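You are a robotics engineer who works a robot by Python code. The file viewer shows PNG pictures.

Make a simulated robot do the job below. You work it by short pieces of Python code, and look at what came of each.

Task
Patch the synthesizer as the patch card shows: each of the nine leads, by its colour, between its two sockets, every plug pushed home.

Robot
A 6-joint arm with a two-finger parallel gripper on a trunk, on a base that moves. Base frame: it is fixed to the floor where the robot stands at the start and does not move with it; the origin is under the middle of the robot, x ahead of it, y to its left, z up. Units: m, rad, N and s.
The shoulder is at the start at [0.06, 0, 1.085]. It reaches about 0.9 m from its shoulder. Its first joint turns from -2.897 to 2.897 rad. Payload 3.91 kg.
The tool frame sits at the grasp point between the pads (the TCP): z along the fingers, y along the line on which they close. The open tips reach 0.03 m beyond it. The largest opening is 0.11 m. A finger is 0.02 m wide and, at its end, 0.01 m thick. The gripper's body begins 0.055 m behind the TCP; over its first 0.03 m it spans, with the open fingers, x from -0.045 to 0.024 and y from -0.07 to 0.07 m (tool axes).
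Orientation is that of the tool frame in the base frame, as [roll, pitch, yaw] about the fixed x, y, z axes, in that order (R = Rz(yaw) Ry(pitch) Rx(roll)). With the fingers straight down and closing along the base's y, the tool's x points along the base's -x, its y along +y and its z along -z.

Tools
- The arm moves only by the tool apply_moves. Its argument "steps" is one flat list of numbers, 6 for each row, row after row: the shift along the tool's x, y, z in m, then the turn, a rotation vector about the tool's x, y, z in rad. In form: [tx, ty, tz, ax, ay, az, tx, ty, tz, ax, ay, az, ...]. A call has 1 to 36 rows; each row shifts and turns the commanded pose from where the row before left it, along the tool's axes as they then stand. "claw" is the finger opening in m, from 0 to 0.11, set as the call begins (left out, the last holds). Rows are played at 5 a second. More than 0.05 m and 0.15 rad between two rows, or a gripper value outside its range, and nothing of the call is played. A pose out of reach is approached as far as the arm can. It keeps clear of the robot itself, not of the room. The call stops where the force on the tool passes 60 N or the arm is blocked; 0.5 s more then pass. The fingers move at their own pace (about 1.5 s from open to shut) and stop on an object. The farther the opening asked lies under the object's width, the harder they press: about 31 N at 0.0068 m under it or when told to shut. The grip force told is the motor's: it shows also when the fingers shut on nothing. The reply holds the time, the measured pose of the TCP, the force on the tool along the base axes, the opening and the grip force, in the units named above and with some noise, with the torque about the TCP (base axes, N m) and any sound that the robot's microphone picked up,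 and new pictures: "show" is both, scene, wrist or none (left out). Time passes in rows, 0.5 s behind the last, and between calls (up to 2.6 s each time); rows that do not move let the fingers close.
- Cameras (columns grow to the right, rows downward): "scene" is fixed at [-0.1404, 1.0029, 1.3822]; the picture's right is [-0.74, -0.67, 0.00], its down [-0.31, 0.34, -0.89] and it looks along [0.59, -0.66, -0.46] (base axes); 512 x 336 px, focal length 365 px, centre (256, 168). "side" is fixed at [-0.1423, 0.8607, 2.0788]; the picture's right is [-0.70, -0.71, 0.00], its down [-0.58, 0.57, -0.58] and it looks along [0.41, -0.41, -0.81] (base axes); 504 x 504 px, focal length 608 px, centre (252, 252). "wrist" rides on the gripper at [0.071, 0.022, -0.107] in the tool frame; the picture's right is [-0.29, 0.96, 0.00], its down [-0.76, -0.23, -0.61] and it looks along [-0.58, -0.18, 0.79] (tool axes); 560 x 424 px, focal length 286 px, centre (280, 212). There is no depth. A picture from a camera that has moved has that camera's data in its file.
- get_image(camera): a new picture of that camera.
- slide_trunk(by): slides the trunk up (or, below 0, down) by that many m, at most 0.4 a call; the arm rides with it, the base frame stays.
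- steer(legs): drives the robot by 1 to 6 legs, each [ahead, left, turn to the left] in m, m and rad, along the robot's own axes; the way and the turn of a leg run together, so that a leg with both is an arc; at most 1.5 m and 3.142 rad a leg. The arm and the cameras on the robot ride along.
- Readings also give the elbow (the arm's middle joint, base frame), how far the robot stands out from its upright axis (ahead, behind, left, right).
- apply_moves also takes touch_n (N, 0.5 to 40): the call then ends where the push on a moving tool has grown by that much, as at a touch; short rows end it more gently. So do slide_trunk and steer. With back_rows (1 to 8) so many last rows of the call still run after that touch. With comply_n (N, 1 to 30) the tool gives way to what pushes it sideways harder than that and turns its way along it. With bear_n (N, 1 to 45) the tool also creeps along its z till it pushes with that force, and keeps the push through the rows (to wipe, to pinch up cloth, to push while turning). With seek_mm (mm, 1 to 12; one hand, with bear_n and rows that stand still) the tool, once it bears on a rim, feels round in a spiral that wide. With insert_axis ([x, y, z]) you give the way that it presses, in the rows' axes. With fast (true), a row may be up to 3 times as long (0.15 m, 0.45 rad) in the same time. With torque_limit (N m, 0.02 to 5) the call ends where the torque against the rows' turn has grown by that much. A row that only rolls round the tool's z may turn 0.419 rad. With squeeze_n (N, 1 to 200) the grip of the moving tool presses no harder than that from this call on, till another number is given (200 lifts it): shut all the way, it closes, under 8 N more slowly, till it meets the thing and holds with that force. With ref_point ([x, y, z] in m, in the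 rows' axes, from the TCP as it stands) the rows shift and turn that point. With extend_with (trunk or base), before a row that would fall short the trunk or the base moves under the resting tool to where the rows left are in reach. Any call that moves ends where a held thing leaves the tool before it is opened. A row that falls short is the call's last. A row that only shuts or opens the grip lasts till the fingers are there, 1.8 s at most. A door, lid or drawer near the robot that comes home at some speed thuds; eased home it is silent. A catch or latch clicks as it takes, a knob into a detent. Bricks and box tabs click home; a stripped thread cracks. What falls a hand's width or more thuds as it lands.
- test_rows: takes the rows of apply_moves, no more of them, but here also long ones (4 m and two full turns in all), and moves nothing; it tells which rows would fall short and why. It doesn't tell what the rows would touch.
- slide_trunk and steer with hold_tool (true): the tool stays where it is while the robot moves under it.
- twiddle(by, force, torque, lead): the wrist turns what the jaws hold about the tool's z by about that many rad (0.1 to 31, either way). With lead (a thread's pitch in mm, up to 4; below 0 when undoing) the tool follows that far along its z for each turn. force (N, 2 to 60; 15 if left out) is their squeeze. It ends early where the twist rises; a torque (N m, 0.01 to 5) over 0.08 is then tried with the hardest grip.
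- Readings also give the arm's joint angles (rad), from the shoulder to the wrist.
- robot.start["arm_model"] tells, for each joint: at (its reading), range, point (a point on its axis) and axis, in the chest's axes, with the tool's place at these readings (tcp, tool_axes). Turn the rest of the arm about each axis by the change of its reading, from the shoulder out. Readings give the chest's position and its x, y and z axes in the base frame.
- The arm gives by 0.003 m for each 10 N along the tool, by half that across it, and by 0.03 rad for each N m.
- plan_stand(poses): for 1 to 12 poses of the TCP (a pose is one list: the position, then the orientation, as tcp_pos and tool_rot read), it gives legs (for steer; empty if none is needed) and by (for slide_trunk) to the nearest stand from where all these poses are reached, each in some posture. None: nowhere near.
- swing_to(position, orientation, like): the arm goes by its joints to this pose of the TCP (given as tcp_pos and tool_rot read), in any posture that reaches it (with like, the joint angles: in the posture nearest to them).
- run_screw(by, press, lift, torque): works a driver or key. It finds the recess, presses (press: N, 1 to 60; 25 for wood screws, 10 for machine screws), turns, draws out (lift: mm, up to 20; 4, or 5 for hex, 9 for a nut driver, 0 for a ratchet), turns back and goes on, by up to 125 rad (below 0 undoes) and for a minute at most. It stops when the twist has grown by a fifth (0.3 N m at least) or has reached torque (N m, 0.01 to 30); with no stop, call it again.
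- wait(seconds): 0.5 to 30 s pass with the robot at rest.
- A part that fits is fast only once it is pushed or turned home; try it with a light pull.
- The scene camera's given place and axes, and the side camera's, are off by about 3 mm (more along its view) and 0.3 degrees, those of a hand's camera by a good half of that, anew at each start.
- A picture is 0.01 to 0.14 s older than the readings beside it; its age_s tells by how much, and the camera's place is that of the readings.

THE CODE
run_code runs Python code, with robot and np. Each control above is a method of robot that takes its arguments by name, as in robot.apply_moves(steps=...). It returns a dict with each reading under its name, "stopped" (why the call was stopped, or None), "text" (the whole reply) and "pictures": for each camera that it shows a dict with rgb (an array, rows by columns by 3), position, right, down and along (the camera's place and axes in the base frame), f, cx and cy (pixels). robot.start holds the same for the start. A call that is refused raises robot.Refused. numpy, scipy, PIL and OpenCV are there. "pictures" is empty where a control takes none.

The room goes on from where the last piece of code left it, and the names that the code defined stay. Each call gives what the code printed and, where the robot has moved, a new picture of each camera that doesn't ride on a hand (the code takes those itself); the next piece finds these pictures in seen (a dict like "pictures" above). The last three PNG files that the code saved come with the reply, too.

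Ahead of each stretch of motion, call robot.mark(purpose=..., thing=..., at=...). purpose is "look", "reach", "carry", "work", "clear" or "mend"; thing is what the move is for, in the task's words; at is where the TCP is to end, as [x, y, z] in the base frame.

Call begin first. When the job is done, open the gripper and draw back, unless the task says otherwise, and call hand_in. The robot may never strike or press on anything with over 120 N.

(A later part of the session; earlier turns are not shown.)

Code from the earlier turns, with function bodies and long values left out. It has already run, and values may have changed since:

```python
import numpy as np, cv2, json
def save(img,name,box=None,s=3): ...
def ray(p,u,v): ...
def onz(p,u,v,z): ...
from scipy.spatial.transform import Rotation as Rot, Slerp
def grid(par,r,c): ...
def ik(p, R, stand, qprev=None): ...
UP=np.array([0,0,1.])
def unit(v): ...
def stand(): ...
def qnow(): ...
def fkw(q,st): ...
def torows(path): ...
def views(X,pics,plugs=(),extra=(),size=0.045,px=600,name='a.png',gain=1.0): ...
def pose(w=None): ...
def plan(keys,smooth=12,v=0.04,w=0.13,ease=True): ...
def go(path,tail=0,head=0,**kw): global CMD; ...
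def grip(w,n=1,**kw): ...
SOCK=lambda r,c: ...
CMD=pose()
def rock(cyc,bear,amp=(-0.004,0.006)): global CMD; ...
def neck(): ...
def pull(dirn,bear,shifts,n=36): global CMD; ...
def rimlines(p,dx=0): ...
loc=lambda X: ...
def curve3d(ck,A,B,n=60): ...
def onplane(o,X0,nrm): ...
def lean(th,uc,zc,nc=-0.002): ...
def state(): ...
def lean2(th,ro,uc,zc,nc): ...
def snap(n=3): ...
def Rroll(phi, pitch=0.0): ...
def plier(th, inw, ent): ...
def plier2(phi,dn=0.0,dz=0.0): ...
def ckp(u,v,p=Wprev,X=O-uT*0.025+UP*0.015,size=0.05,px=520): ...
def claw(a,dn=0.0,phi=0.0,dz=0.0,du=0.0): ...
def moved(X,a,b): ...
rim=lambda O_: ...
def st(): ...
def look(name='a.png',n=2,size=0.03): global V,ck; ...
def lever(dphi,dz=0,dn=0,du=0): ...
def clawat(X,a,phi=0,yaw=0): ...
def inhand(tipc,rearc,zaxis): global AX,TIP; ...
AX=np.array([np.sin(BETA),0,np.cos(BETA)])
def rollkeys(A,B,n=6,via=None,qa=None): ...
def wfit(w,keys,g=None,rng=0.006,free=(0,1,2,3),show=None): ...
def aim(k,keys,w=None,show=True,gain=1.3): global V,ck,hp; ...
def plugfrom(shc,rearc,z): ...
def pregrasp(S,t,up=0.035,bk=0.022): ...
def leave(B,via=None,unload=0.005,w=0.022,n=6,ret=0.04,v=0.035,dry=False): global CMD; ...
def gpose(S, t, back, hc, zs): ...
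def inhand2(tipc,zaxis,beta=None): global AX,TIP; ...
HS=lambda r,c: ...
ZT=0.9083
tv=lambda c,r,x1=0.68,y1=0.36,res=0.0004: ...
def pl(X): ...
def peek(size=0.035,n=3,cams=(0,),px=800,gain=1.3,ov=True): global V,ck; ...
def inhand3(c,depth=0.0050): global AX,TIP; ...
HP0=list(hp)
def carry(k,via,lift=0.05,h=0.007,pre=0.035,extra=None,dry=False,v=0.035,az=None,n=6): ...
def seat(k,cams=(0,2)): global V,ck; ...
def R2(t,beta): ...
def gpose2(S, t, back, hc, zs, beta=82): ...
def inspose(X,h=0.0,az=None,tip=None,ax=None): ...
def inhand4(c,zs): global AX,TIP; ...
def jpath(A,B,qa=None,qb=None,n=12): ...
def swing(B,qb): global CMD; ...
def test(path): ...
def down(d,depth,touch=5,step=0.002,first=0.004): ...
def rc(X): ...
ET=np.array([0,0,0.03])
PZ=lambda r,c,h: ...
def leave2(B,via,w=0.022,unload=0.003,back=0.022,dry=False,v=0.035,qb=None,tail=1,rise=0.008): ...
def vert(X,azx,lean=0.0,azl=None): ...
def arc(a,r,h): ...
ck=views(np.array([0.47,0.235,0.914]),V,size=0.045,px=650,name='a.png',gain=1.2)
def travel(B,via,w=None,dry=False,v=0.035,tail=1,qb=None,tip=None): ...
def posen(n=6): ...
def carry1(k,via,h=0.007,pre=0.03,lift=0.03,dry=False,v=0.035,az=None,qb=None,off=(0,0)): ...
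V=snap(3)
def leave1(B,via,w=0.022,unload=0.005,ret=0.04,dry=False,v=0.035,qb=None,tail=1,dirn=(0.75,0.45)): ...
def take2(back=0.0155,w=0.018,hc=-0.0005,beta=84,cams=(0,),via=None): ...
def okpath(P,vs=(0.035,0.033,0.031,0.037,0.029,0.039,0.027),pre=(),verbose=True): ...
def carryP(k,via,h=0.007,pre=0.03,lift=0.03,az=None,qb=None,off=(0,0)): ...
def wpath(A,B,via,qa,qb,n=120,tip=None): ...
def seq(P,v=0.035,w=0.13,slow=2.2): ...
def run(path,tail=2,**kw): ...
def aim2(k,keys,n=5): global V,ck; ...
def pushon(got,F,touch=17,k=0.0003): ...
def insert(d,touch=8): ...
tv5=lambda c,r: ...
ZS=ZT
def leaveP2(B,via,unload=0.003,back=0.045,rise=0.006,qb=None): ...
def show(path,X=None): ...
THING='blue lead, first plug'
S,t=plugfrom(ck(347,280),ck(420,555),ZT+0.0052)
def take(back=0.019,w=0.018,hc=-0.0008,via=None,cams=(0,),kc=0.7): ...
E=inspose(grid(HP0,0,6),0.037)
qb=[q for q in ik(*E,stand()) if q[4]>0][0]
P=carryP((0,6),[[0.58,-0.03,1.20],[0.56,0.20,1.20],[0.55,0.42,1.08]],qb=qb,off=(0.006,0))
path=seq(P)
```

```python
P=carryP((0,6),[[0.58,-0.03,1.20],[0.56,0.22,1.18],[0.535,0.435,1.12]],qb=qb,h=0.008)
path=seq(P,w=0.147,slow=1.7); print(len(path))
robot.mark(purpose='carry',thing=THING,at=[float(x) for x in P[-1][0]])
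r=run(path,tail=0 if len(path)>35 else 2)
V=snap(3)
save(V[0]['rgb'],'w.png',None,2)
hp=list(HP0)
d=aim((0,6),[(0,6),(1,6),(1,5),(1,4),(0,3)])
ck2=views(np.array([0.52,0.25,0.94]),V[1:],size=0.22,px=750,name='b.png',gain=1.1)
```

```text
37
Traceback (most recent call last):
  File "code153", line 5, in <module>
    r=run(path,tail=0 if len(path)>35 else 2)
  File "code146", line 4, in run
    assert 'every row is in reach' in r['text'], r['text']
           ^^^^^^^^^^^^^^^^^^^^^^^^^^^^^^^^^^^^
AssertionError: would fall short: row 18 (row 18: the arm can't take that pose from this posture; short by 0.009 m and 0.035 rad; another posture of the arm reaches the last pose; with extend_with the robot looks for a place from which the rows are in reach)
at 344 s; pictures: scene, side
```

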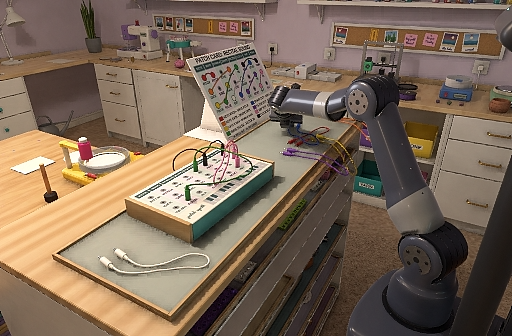

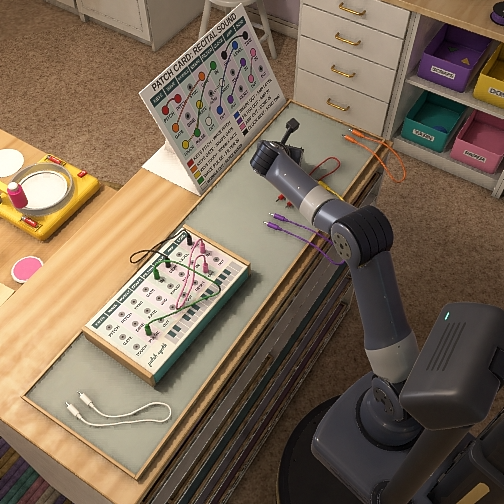

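```python
path=seq(P,w=0.145,slow=2.6); print(len(path))
def run(path,tail=2,**kw):
    rows=torows(path); r=robot.test_rows(steps=[float(x) for x in rows[:36].ravel()])
    assert 'every row is in reach' in r['text'], r['text']
    return go(path,tail=tail,**kw)
r=run(path,tail=2)
V=snap(3)
save(V[0]['rgb'],'w.png',None,2)
hp=list(HP0)
d=aim((0,6),[(0,6),(1,6),(1,5),(1,4),(0,3)])
ck2=views(np.array([0.52,0.25,0.94]),V[1:],size=0.22,px=750,name='b.png',gain=1.1)
```

```text
42
rows 41 ok True qend [-0.32  0.3   1.28 -0.13  0.91  0.21] min|q6| 0.00 maxstep [0.04 0.06 0.07 0.1  0.06 0.05]
t 352.0 tcp [0.5085, 0.3955, 1.0761] F [0.7, -0.8, -1.0] M [0.02, -0.01, 0.03] w 0.0106 ff 30.9 q [-0.19, 0.187, 0.0, 1.299, 0.202, 0.826, 0.323] stop None
  >> ["joints allow a turn about the tool's z of: [2.618, -3.316]"]
t 354.6 tcp [0.5133, 0.416, 1.0103] F [0.2, -0.9, 0.3] M [0.01, -0.04, 0.04] w 0.0106 ff 30.7 q [-0.318, 0.298, 0.0, 1.279, -0.124, 0.918, 0.202] stop None
  >> ['mean force: [0.19, -0.17, 0.08]', "joints allow a turn about the tool's z of: [2.793, -3.142]"]
  err mm [-1.3 -2.  -1.1] rot [-0.003  0.01   0.001]
[((0, 6), 54, [-0.1, -0.1]), ((1, 6), 52, [-0.1, 0.1]), ((1, 5), 69, [0.2, 0.0]), ((0, 3), 64, [-0.1, -0.1])]
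[0.4825 0.5071 0.9521 0.17   0.038  0.038 ]
hole-tip n,u,z [ 2.77  1.78 -8.56] axis [-0.01  -0.001]
at 355 s; pictures: scene, side, w.png, a.png, b.png
```

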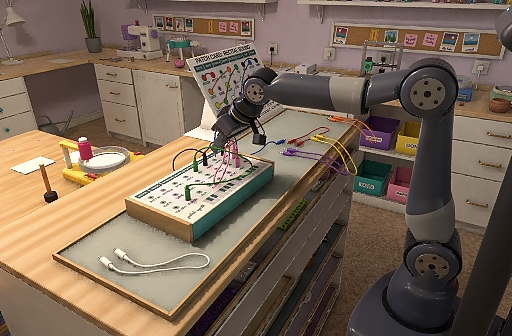

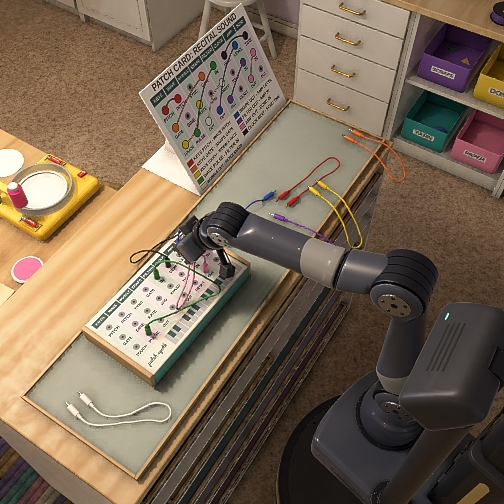

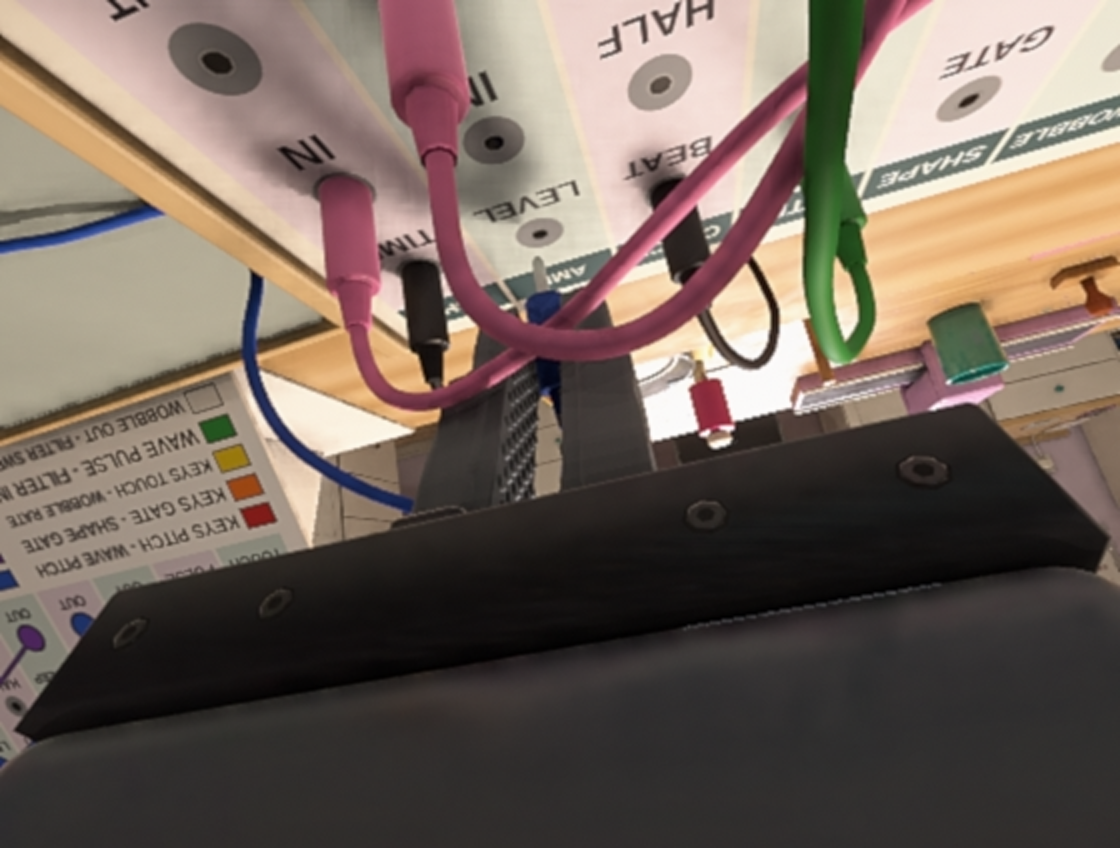

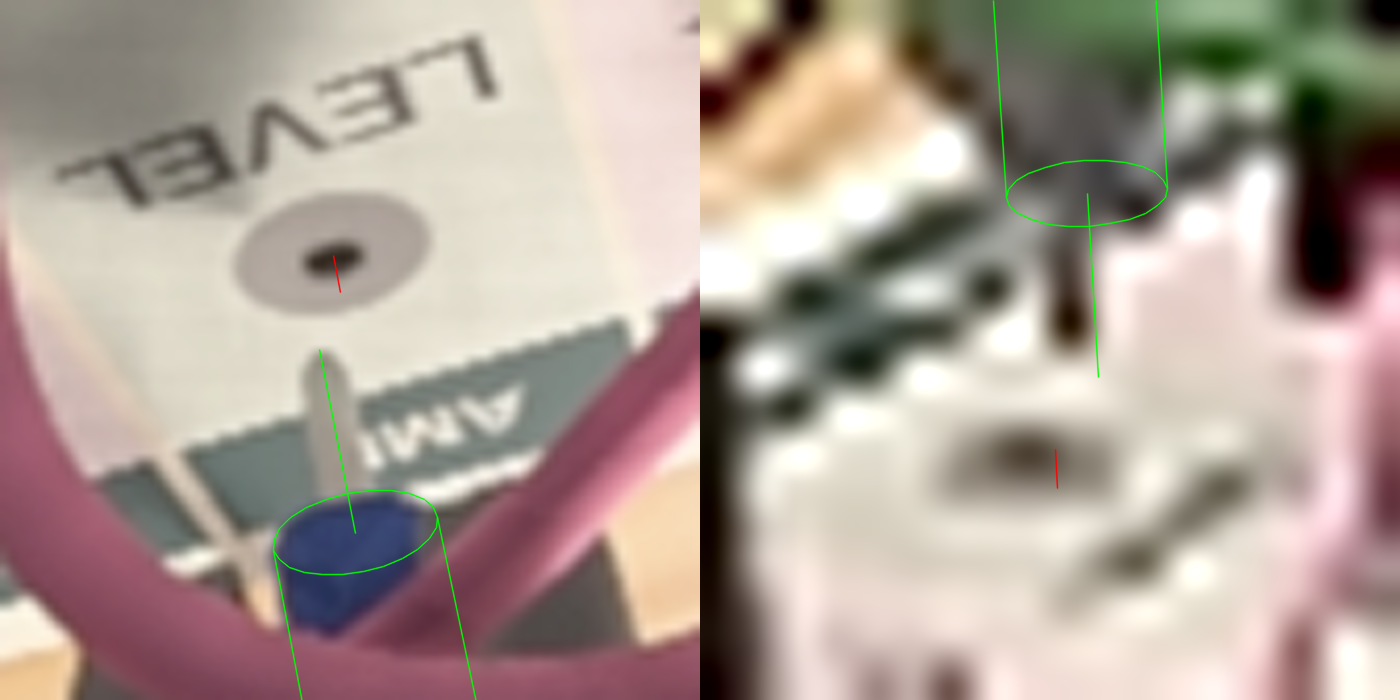

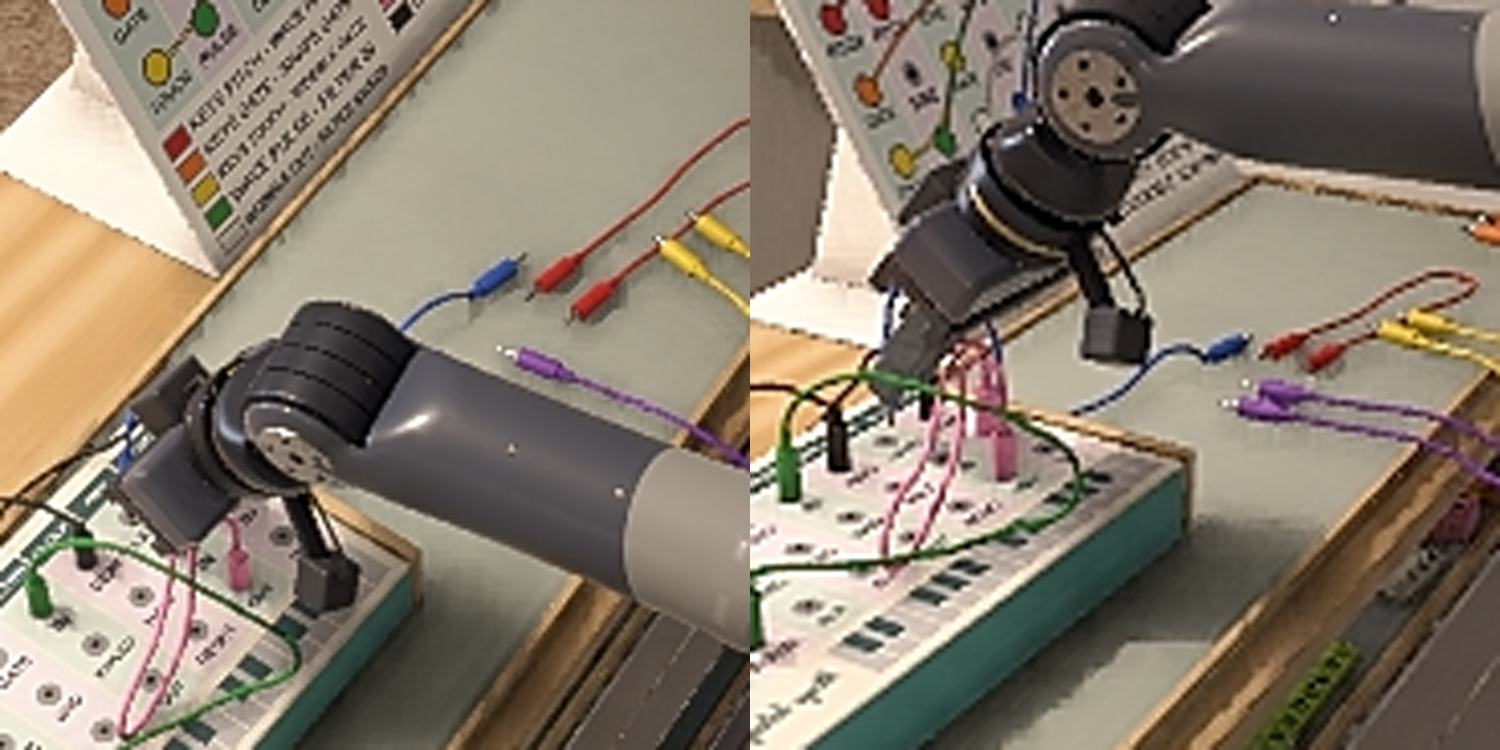

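```python
robot.mark(purpose='work',thing='blue lead, first plug into AMP LEVEL',at=[float(x) for x in CMD[0]+d-UP*0.014])
r,ok=insert(d*[0.9,0.9,1]); print(ok)
seat((0,6))
ck2=views(np.array([0.54,0.14,0.915]),V[1:],size=0.06,px=700,name='b.png',gain=1.1)
```

```text
rows 8 ok True qend [-0.33  0.31  1.32 -0.14  0.86  0.22] min|q6| 0.86 maxstep [0.01 0.01 0.01 0.01 0.01 0.01]
t 356.9 tcp [0.5159, 0.4164, 0.999] F [1.4, -0.8, 0.2] M [-0.09, -0.07, -0.05] w 0.0101 ff 30.6 q [-0.325, 0.304, 0.0, 1.312, -0.141, 0.869, 0.223] stop stopped in row 8: the force on the tool changed by as much as was asked; the commanded pose now lies on the row's line, as far along as the tool got
  >> ["joints allow a turn about the tool's z of: [2.793, -3.142]", "stopped in row 8: the force on the tool changed by as much as was asked; the commanded pose now lies on the row's line, as far along as the tool got"]
  err mm [-0.2 -1.8  5.3] rot [-0.004 -0.005 -0.002]
depth 1.6
False
at 357 s; pictures: scene, side, a.png, b.png
```

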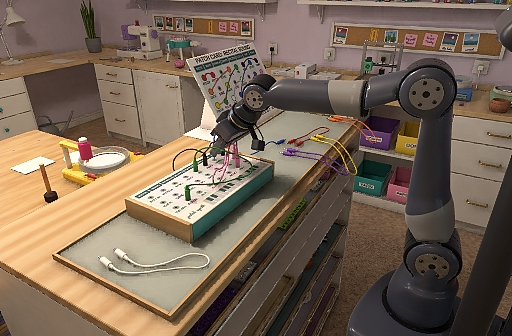

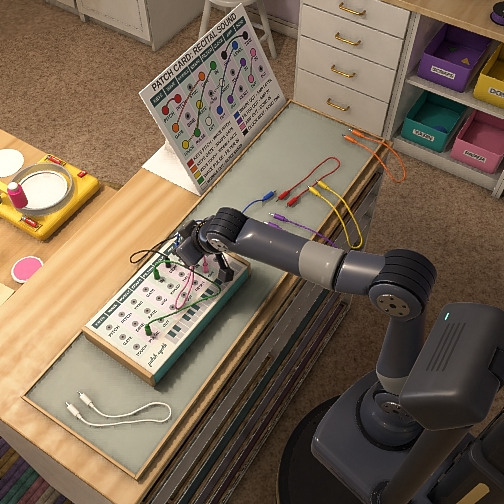

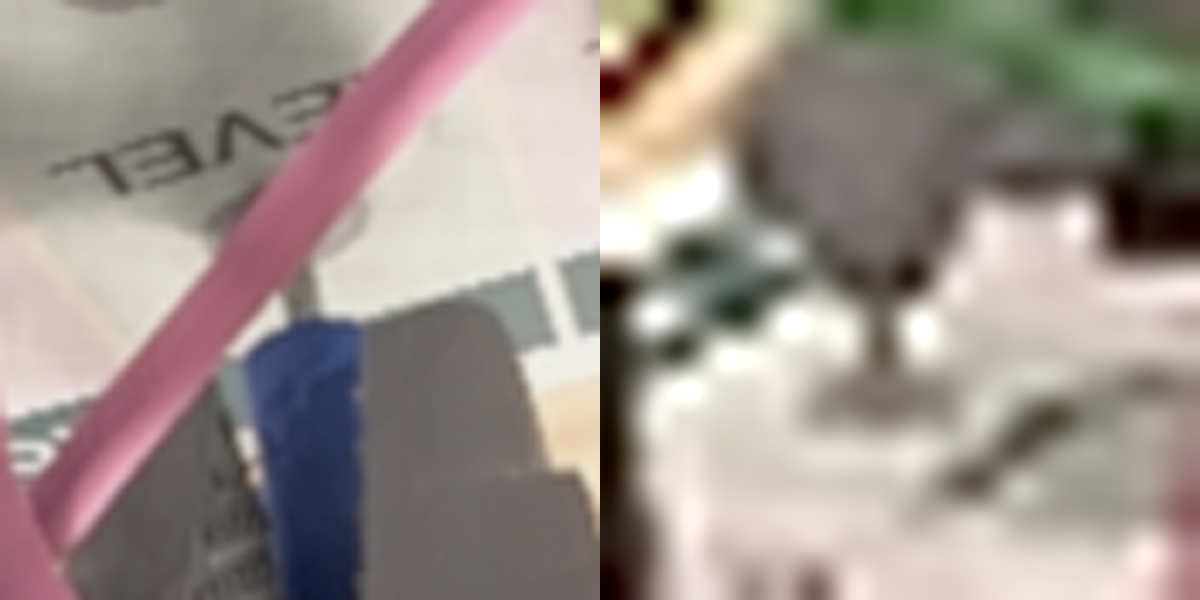

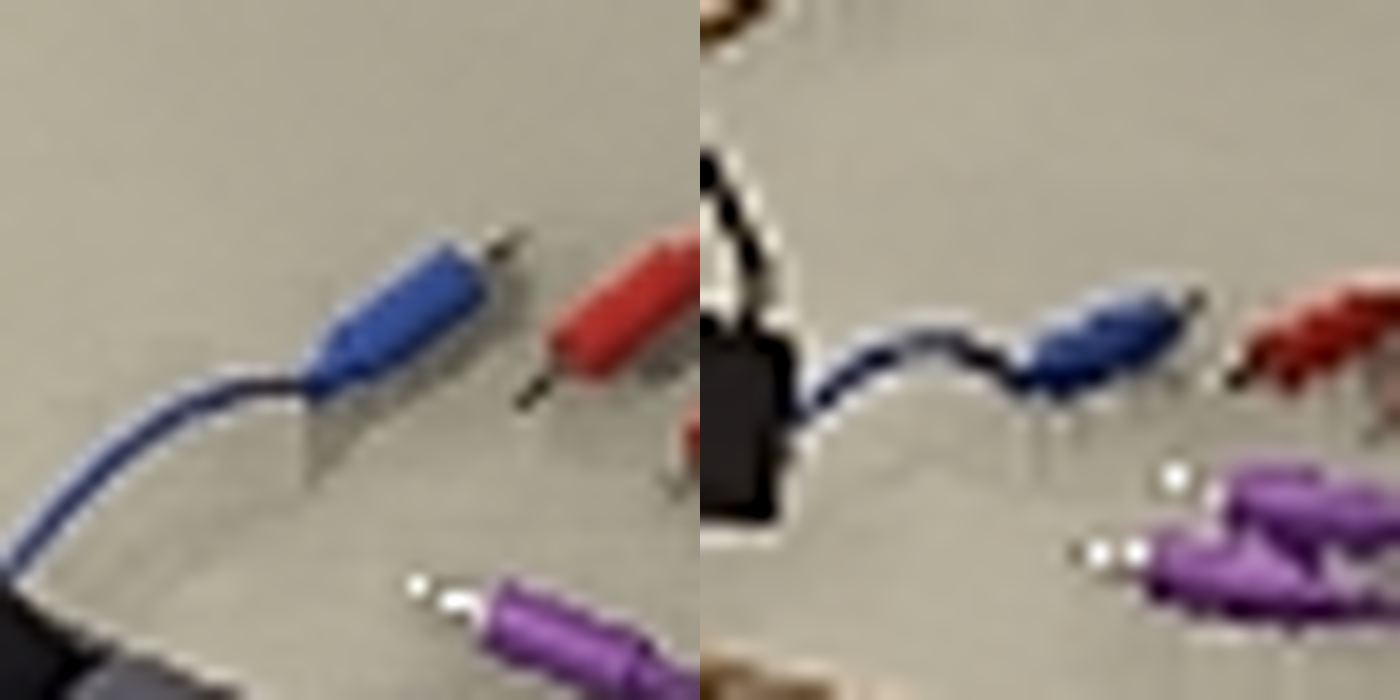

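```python
d=aim((0,6),[(1,6),(1,5),(0,3),(2,7)],gain=1.5)
```

```text
[((1, 6), 43, [-0.7, -0.0]), ((1, 5), 46, [0.8, 0.3]), ((0, 3), 50, [-0.1, -0.2]), ((2, 7), 54, [0.0, -0.0])]
[0.4838 0.5069 0.9537 0.1698 0.038  0.038 ]
hole-tip n,u,z [-0.26 -0.05  2.91] axis [ 0.004 -0.005]
at 357 s; pictures: a.png
```

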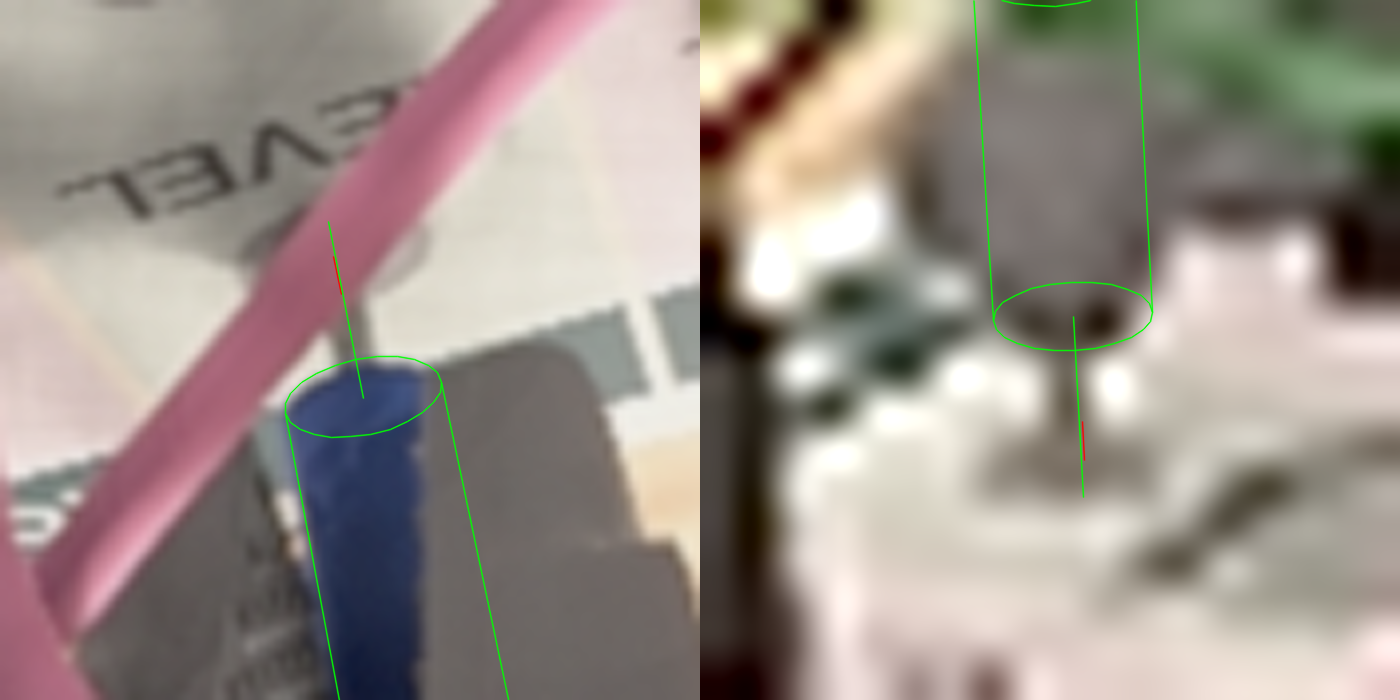

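```python
r,ok=pushon(0.002,[1.4,-0.8,0]); print(ok)
seat((0,6))
```

```text
rows 9 ok True qend [-0.32  0.31  1.35 -0.15  0.82  0.23] min|q6| 0.82 maxstep [0.   0.   0.01 0.   0.01 0.  ]
t 359.1 tcp [0.5156, 0.4182, 0.987] F [2.0, -0.2, 13.3] M [-0.01, -0.28, -0.01] w 0.0101 ff 31.2 q [-0.323, 0.309, 0.0, 1.344, -0.141, 0.829, 0.23] stop None
  >> ["joints allow a turn about the tool's z of: [2.793, -3.142]", 'heard: snap']
  err mm [0.7 0.5 6.4] rot [ 0.009 -0.001 -0.   ]
depth 13.6
True
at 359 s; pictures: scene, side, a.png
```

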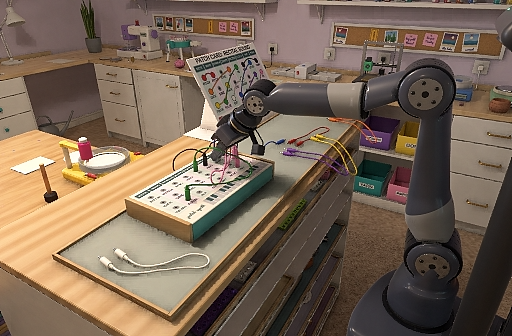

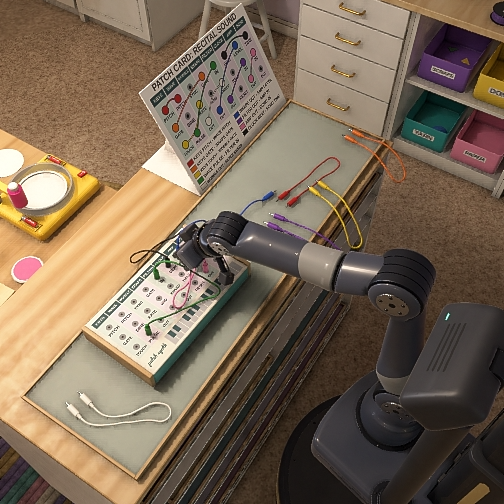

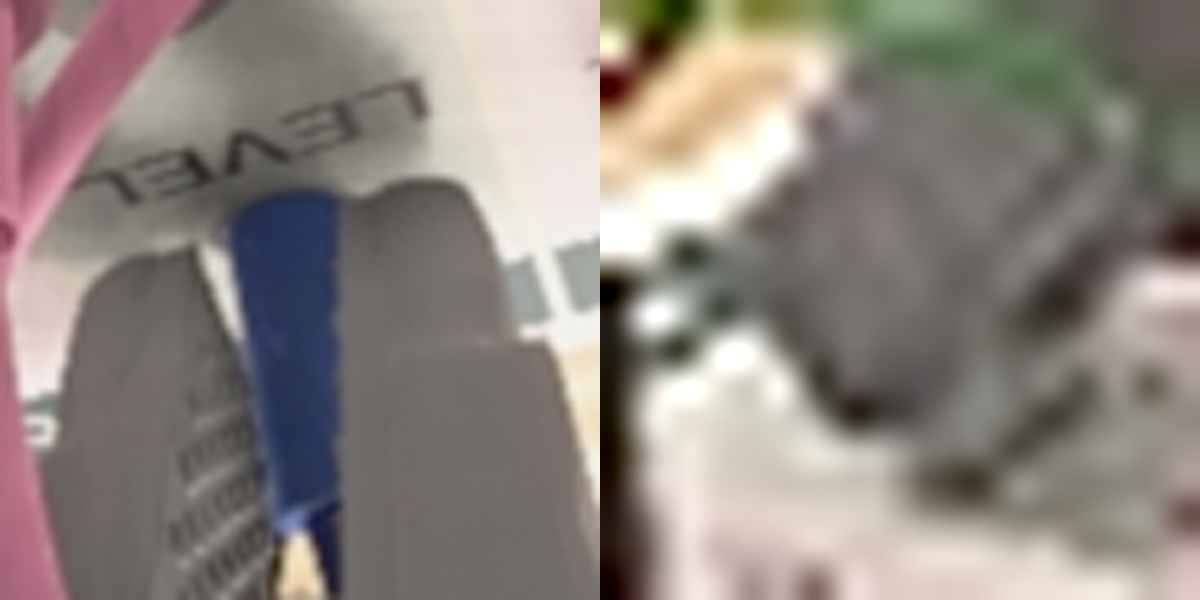

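```python
ZS=ZT
S,t=plugfrom(ck2(468,268),ck2(358,345),ZT+0.0052)
B=gpose2(S,t,0.015,0.045,ZT,beta=84); print(np.round(ik(*B,stand()),2))
def leaveP1(B,via,unload=0.005,ret=0.04,qb=None,dirn=(0.75,0.45),v=0.035):
    p0,R0=CMD; p1=p0+UP*unload
    A=(p1+(-R0[:,2]*dirn[0]+UP*dirn[1])*ret,R0); st_=stand(); qa=ik(*A,st_,qnow())
    if qb is None: qb=min(ik(*B,st_),key=lambda q:np.abs(q-qa).sum())
    P=[(p1+(A[0]-p1)*f,R0) for f in np.linspace(0,1,8)[:-1]]+wpath(A,B,via,qa,qb,tip=ET)
    return [CMD,(p0+UP*unload*0.55,R0),(p1,R0)]+seq(P,v=v)
path=leaveP1(B,[[0.47,0.40,1.11],[0.50,0.17,1.10]]); show(path)
```

```text
S [0.5406 0.1136 0.9135] az -92.6 len 24.8
[[ 0.2   0.74  0.6  -0.11  1.79  1.4 ]
 [ 0.2   0.74  0.6   3.04 -1.79 -1.74]]
rows 20 ok True qend [ 0.2   0.74  0.6  -0.11  1.79  1.4 ] min|q6| 0.83 maxstep [0.05 0.08 0.07 0.01 0.09 0.11]
[[ 0.31  0.31  0.29  0.21  0.18  0.2   0.25  0.34  0.46  0.62  0.74]
 [-0.14 -0.15 -0.14 -0.14 -0.13 -0.13 -0.12 -0.12 -0.11 -0.11 -0.11]
 [ 0.83  0.83  0.88  1.04  1.17  1.29  1.39  1.5   1.6   1.72  1.79]
 [ 0.23  0.23  0.22  0.35  0.54  0.7   0.85  0.99  1.14  1.3   1.4 ]]
[[0.0, 6.0, 2.9], [0.0, 6.0, 7.9], [0.2, 6.0, 23.8], [0.9, 6.3, 80.4], [1.3, 7.3, 109.2], [1.5, 8.5, 119.6], [1.6, 9.8, 116.8], [1.6, 11.0, 102.3], [1.5, 12.2, 75.4], [1.3, 13.1, 33.6], [1.0, 13.5, -0.6]]
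body low [54, 59, 75, 127, 151, 162, 163, 156, 139, 108, 81]
every row is in reach
at 359 s; pictures: scene, side
```

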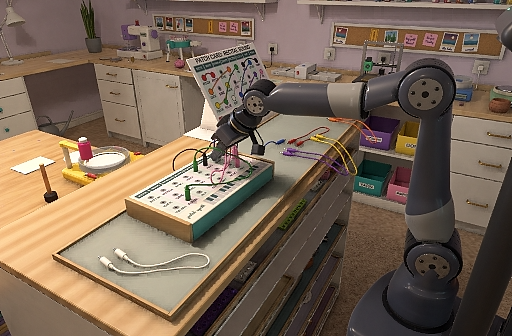

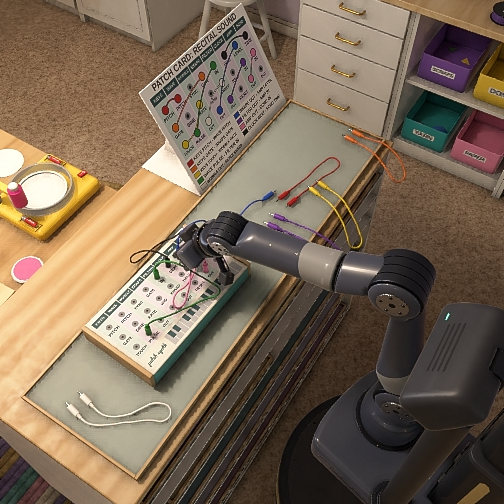

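```python
THING='blue lead, second plug'
robot.mark(purpose='reach',thing=THING,at=[float(x) for x in gpose2(S,t,0.015,0.0,ZT,beta=84)[0]])
r=run(path,tail=1,claw=0.019)
peek(cams=(0,2),size=0.045)
ck2=views(SOCK(1,6.5)+UP*0.03,V[1:],size=0.19,px=800,name='b.png',gain=1.1)
```

```text
rows 20 ok True qend [ 0.2   0.74  0.6  -0.11  1.79  1.4 ] min|q6| 0.83 maxstep [0.05 0.08 0.07 0.01 0.09 0.11]
t 363.7 tcp [0.5431, 0.1384, 0.9802] F [0.0, -0.6, -0.4] M [-0.02, -0.03, 0.03] w 0.0188 ff 0.1 q [0.192, 0.74, 0.0, 0.6, -0.103, 1.796, 1.405] stop None
  >> ["joints allow a turn about the tool's z of: [1.571, -4.363]"]
  err mm [ 0.3  4.3 -2.8] rot [ 0.005  0.011 -0.002]
corner [-13.8  -0.2  44.2]
at 364 s; pictures: scene, side, a.png, b.png
```

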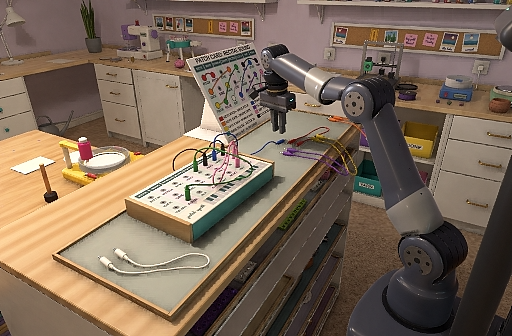

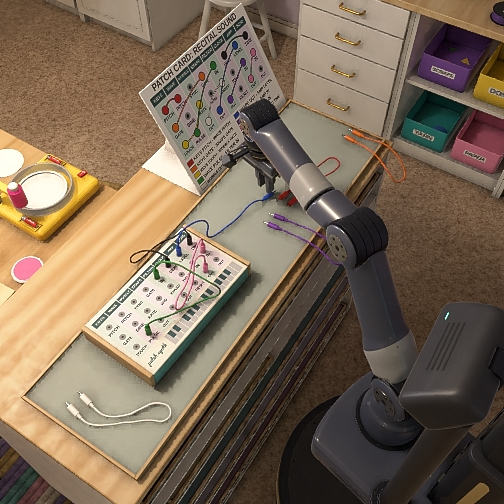

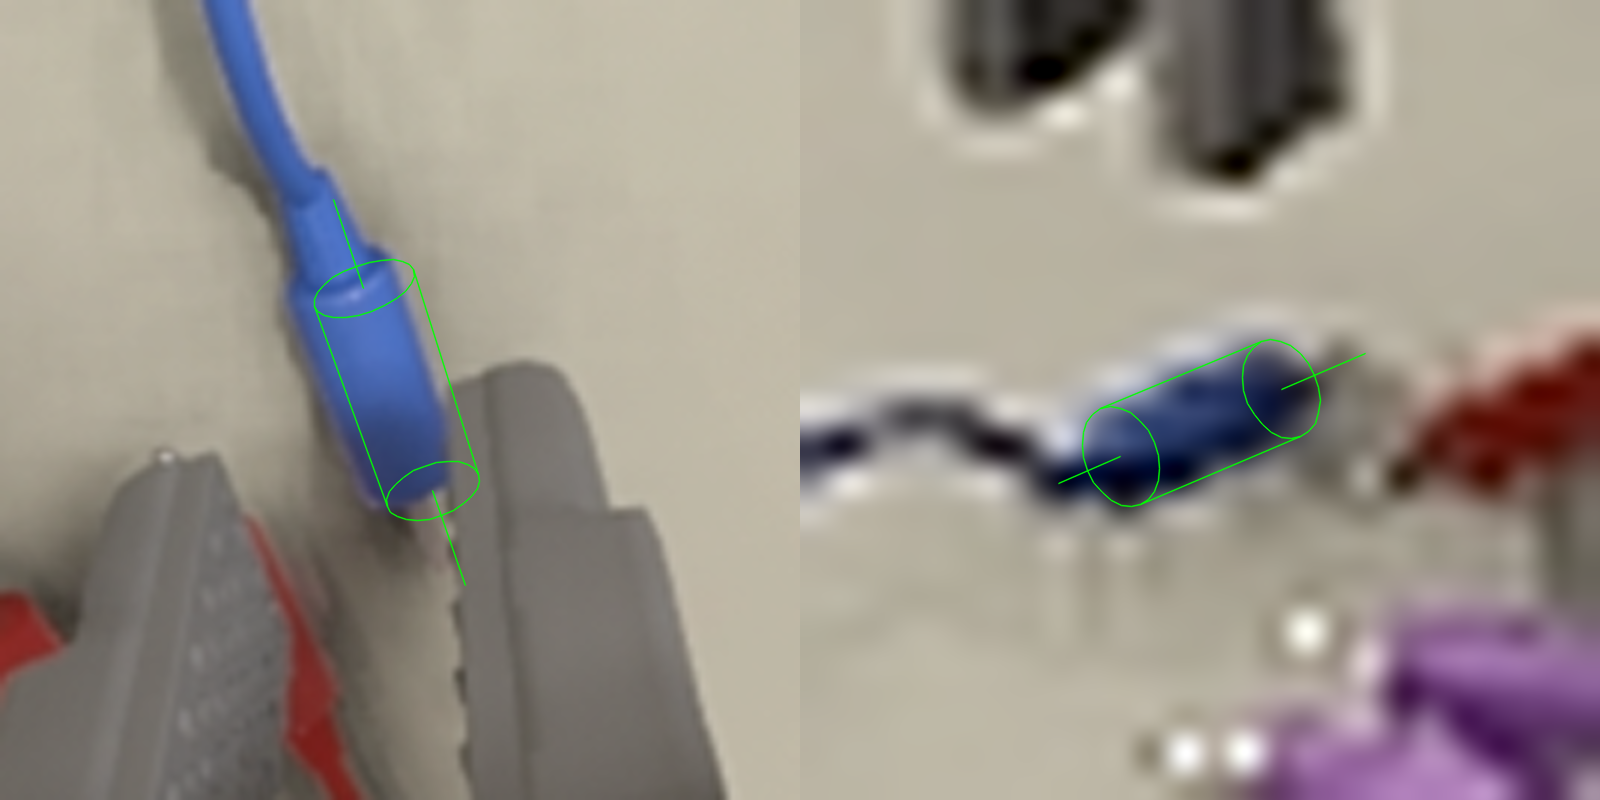

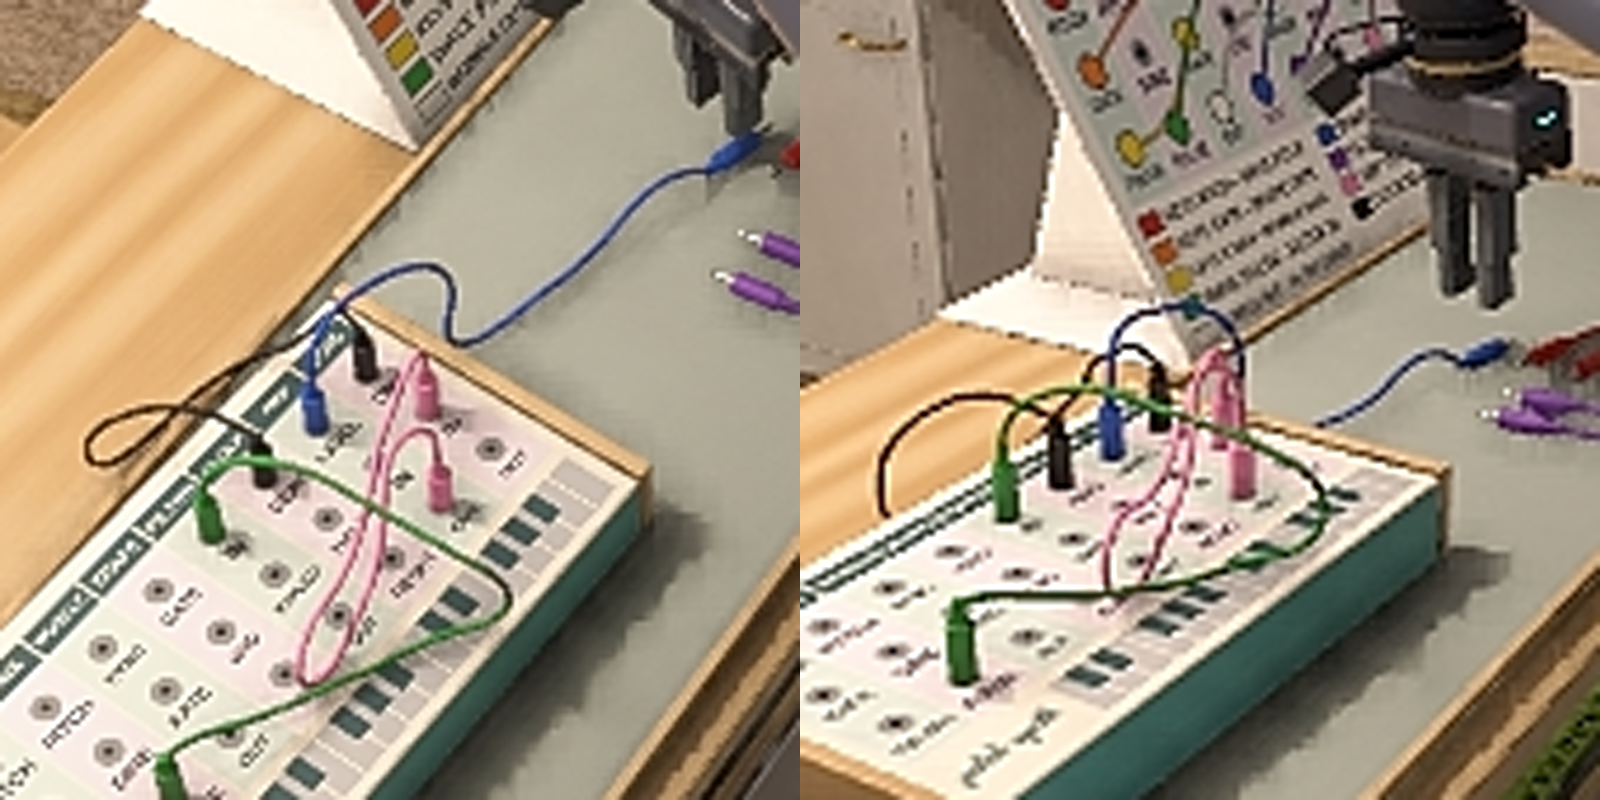

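```python
S,t=plugfrom(ck(408,478),ck(340,275),ZT+0.0052); print(pl(onz(*ck(166,457),ZT+0.005)))
take2(hc=0.0)
```

```text
S [0.5385 0.1161 0.9135] az -93.3 len 25.7
[-10.5 -25.2   5. ]
offset [ 0.3  4.3 -2.8]
rows 6 ok True qend [ 0.21  0.72  0.76 -0.1   1.65  1.42] min|q6| 1.65 maxstep [0.01 0.01 0.03 0.   0.03 0.  ]
t 365.7 tcp [0.54, 0.1327, 0.94] F [-0.7, 0.6, -1.1] M [0.0, 0.02, 0.02] w 0.0188 ff 0.1 q [0.204, 0.724, 0.0, 0.75, -0.101, 1.662, 1.414] stop None
  >> ["joints allow a turn about the tool's z of: [1.571, -4.363]"]
  err mm [-0.1  1.4 -1.1] rot [0.006 0.011 0.004]
t 366.2 tcp [0.5395, 0.133, 0.9396] F [-0.3, 0.6, 0.3] M [0.03, -0.01, 0.02] w 0.0106 ff 30.7 q [0.204, 0.724, 0.0, 0.754, -0.103, 1.66, 1.414] stop None
  >> ['mean force: [0.31, -0.3, 0.35]', "joints allow a turn about the tool's z of: [1.571, -4.363]"]
corner [-4.4 -0.   2. ]
at 366 s; pictures: scene, side, a.png
```

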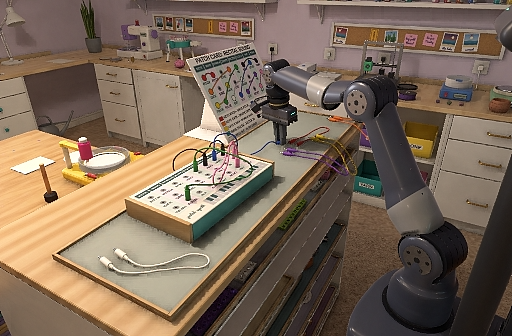

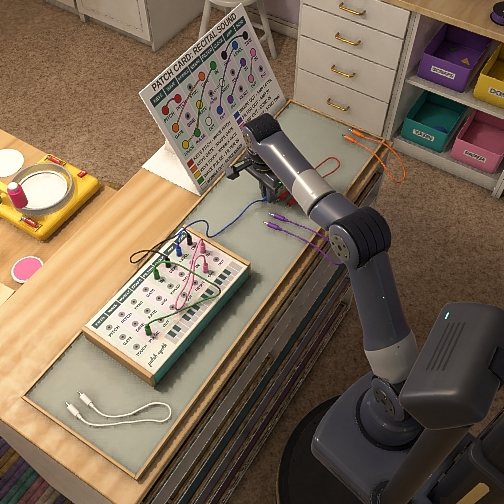

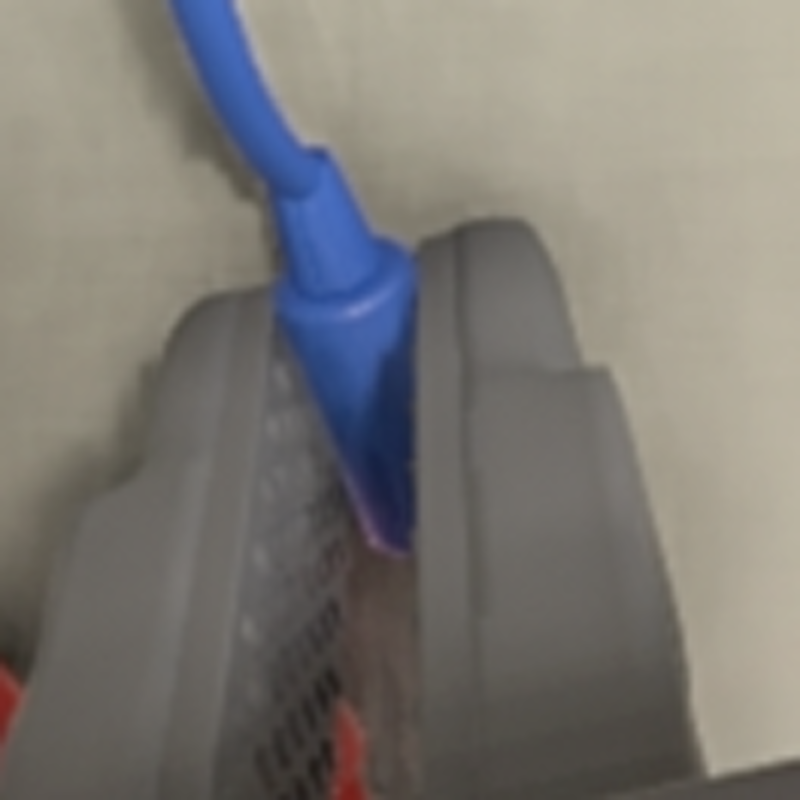

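```python
def inhand4(c,depth=0.005):
    global TIP,AX
    p_,R_=pose(V[0]); o,dd=ray(*c); o=R_.T@(o-p_); dd=R_.T@dd
    up=R_.T@UP; AX=unit(np.array([-1,0,0])-up*(up@np.array([-1,0,0]))); AX[1]=0; AX=unit(AX); nrm=np.array([-AX[2],0,AX[0]]); nrm*=np.sign(nrm@up)
    co=np.array([0.01,0,0.03]); X=o+dd*(depth-(o-co)@nrm)/(dd@nrm)
    TIP=X+AX*0.0390; TIP[1]=-0.001
    print('rear',np.round(X*1000,1),'TIP',np.round(TIP*1000,1),'beta %.1f'%np.degrees(np.arctan2(AX[0],AX[2])),'beyond low edge %.1f'%((TIP-np.array([-0.01,0,0.03]))@AX*1000))
inhand4(ck(346,278),0.0046)
P=carryP((2,3),[[0.50,0.13,1.16],[0.42,0.36,1.14],[0.41,0.54,1.06]],h=0.006,pre=0.035,off=(-0.002,0.004))
path=seq(P); show(path,TIP)
```

```text
rear [10.4 -0.6 25.3] TIP [-28.5  -1.   29.2] beta -84.3 beyond low edge 18.3
rows 28 ok True qend [-0.79  0.18  1.94  1.05 -0.74  2.3 ] min|q6| 0.01 maxstep [0.09 0.09 0.09 0.08 0.14 0.12]
[[ 0.72  0.67  0.48  0.31  0.14  0.   -0.11 -0.18 -0.2  -0.18 -0.15 -0.1   0.01  0.12  0.18]
 [-0.1  -0.07  0.05  0.18  0.32  0.47  0.62  0.77  0.89  0.91  0.91  0.91  1.01  1.17  1.05]
 [ 1.66  1.69  1.52  1.34  1.14  0.94  0.73  0.51  0.3   0.13 -0.01 -0.18 -0.45 -0.68 -0.74]
 [ 1.41  1.43  1.5   1.57  1.65  1.73  1.81  1.9   1.97  1.98  1.98  1.98  2.03  2.12  2.3 ]]
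[[1.3, 14.3, -40.4], [1.4, 14.3, 6.8], [1.6, 13.8, 56.5], [1.9, 13.0, 96.6], [2.1, 11.9, 125.9], [2.3, 10.6, 144.0], [2.5, 9.1, 151.2], [2.7, 7.6, 148.6], [2.7, 6.2, 138.1], [2.7, 5.2, 125.8], [2.6, 4.5, 113.0], [2.6, 3.7, 96.2], [2.3, 3.0, 67.4], [2.1, 2.9, 42.1], [2.0, 3.0, 5.1]]
body low [37, 81, 117, 139, 151, 156, 155, 152, 135, 119, 105, 85, 56, 33, -2]
would fall short: row 20, 21, 22 (row 20: the arm can't take that pose from this posture; short by 0.003 m and 0.0 rad; another posture of the arm reaches the last pose; with extend_with the robot looks for a place from which the rows are in reach)
at 366 s; pictures: scene, side
```

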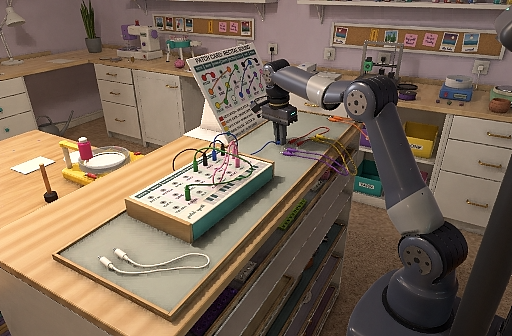

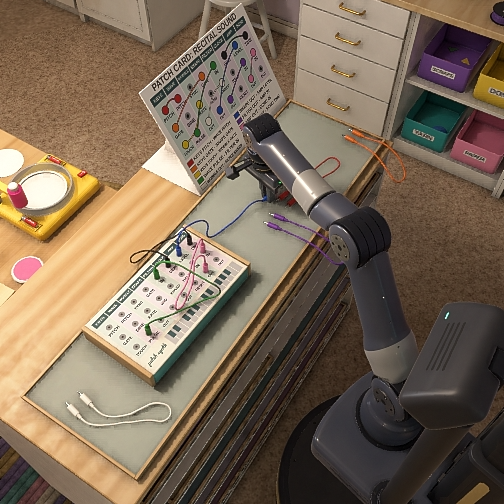

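```python
P=carryP((2,3),[[0.52,0.13,1.15],[0.46,0.36,1.13],[0.425,0.54,1.06]],h=0.006,pre=0.035,off=(-0.002,0.004))
def passes(path):
    rows=torows(path); r=robot.test_rows(steps=[float(x) for x in rows[:36].ravel()]); return 'every row is in reach' in r['text']
for slow in (2.2,2.6,3.0,3.5):
    print(slow,[passes(seq(P,v=v,slow=slow)) for v in (0.035,0.032,0.029)])
path=seq(P,slow=3.0); show(path,TIP)
```

```text
2.2 [False, False, False]
2.6 [False, False, False]
3.0 [False, False, False]
3.5 [False, False, False]
rows 30 ok True qend [-0.79  0.18  1.94  1.05 -0.74  2.3 ] min|q6| 0.01 maxstep [0.07 0.09 0.09 0.08 0.13 0.12]
[[ 0.72  0.67  0.5   0.33  0.18  0.05 -0.05 -0.11 -0.13 -0.13 -0.11 -0.09 -0.05  0.03  0.12  0.18]
 [-0.1  -0.07  0.06  0.19  0.34  0.49  0.64  0.79  0.9   0.91  0.91  0.91  0.92  1.01  1.17  1.05]
 [ 1.66  1.69  1.52  1.33  1.13  0.91  0.7   0.48  0.29  0.16  0.05 -0.06 -0.2  -0.44 -0.68 -0.74]
 [ 1.41  1.43  1.5   1.57  1.65  1.74  1.83  1.91  1.97  1.98  1.98  1.98  1.98  2.03  2.12  2.3 ]]
[[1.3, 14.3, -40.4], [1.3, 14.3, 6.6], [1.4, 13.8, 54.7], [1.5, 13.0, 93.6], [1.7, 11.9, 121.7], [1.8, 10.5, 138.5], [1.9, 9.0, 144.6], [2.1, 7.5, 141.4], [2.1, 6.3, 132.5], [2.2, 5.5, 123.6], [2.2, 4.8, 115.1], [2.2, 4.3, 105.5], [2.2, 3.7, 92.1], [2.2, 3.1, 67.4], [2.1, 2.9, 42.3], [2.0, 3.0, 5.1]]
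body low [37, 81, 115, 135, 147, 151, 151, 146, 131, 119, 109, 97, 82, 56, 33, -2]
would fall short: row 22 (row 22: joint 6 at its end (1 is at the shoulder); short by 0.01 m and 0.017 rad; another posture of the arm reaches the last pose; with extend_with the robot looks for a place from which the rows are in reach)
at 366 s; pictures: scene, side
```

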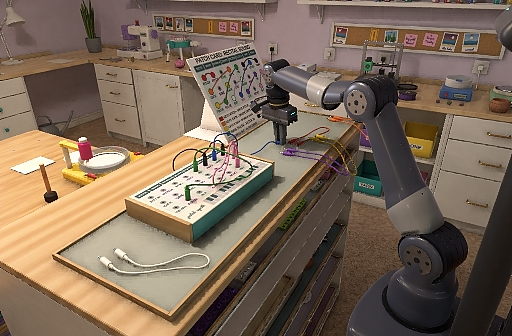

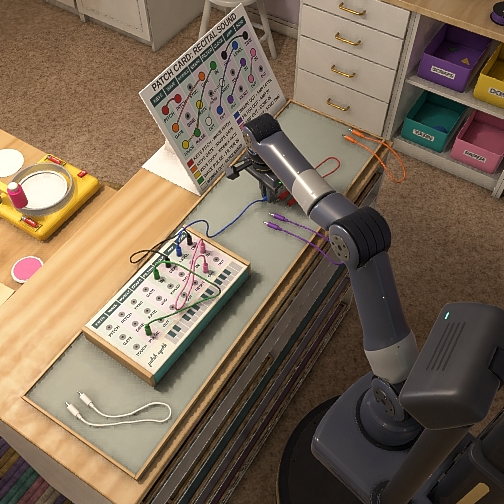

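```python
def resync():
    global CMD
    p,R=fkw(qnow(),stand()); print('resync',np.round(Rot.from_matrix(R@CMD[1].T).as_rotvec(),3),np.round((p-CMD[0])*1000,1)); CMD=(0.5*(p+CMD[0]),R)
resync()
P=carryP((2,3),[[0.52,0.13,1.15],[0.45,0.36,1.13],[0.42,0.54,1.06]],h=0.006,pre=0.035,off=(-0.002,0.004))
for slow in (1.5,1.8,2.2,2.6,3.0):
    print(slow,[passes(seq(P,v=v,slow=slow)) for v in (0.035,0.032,0.029)])
```

```text
resync [0.003 0.012 0.003] [-1.1  1.4 -1.6]
1.5 [False, True, True]
1.8 [True, True, True]
2.2 [True, True, True]
2.6 [True, True, True]
3.0 [True, True, True]
at 366 s; pictures: scene, side
```

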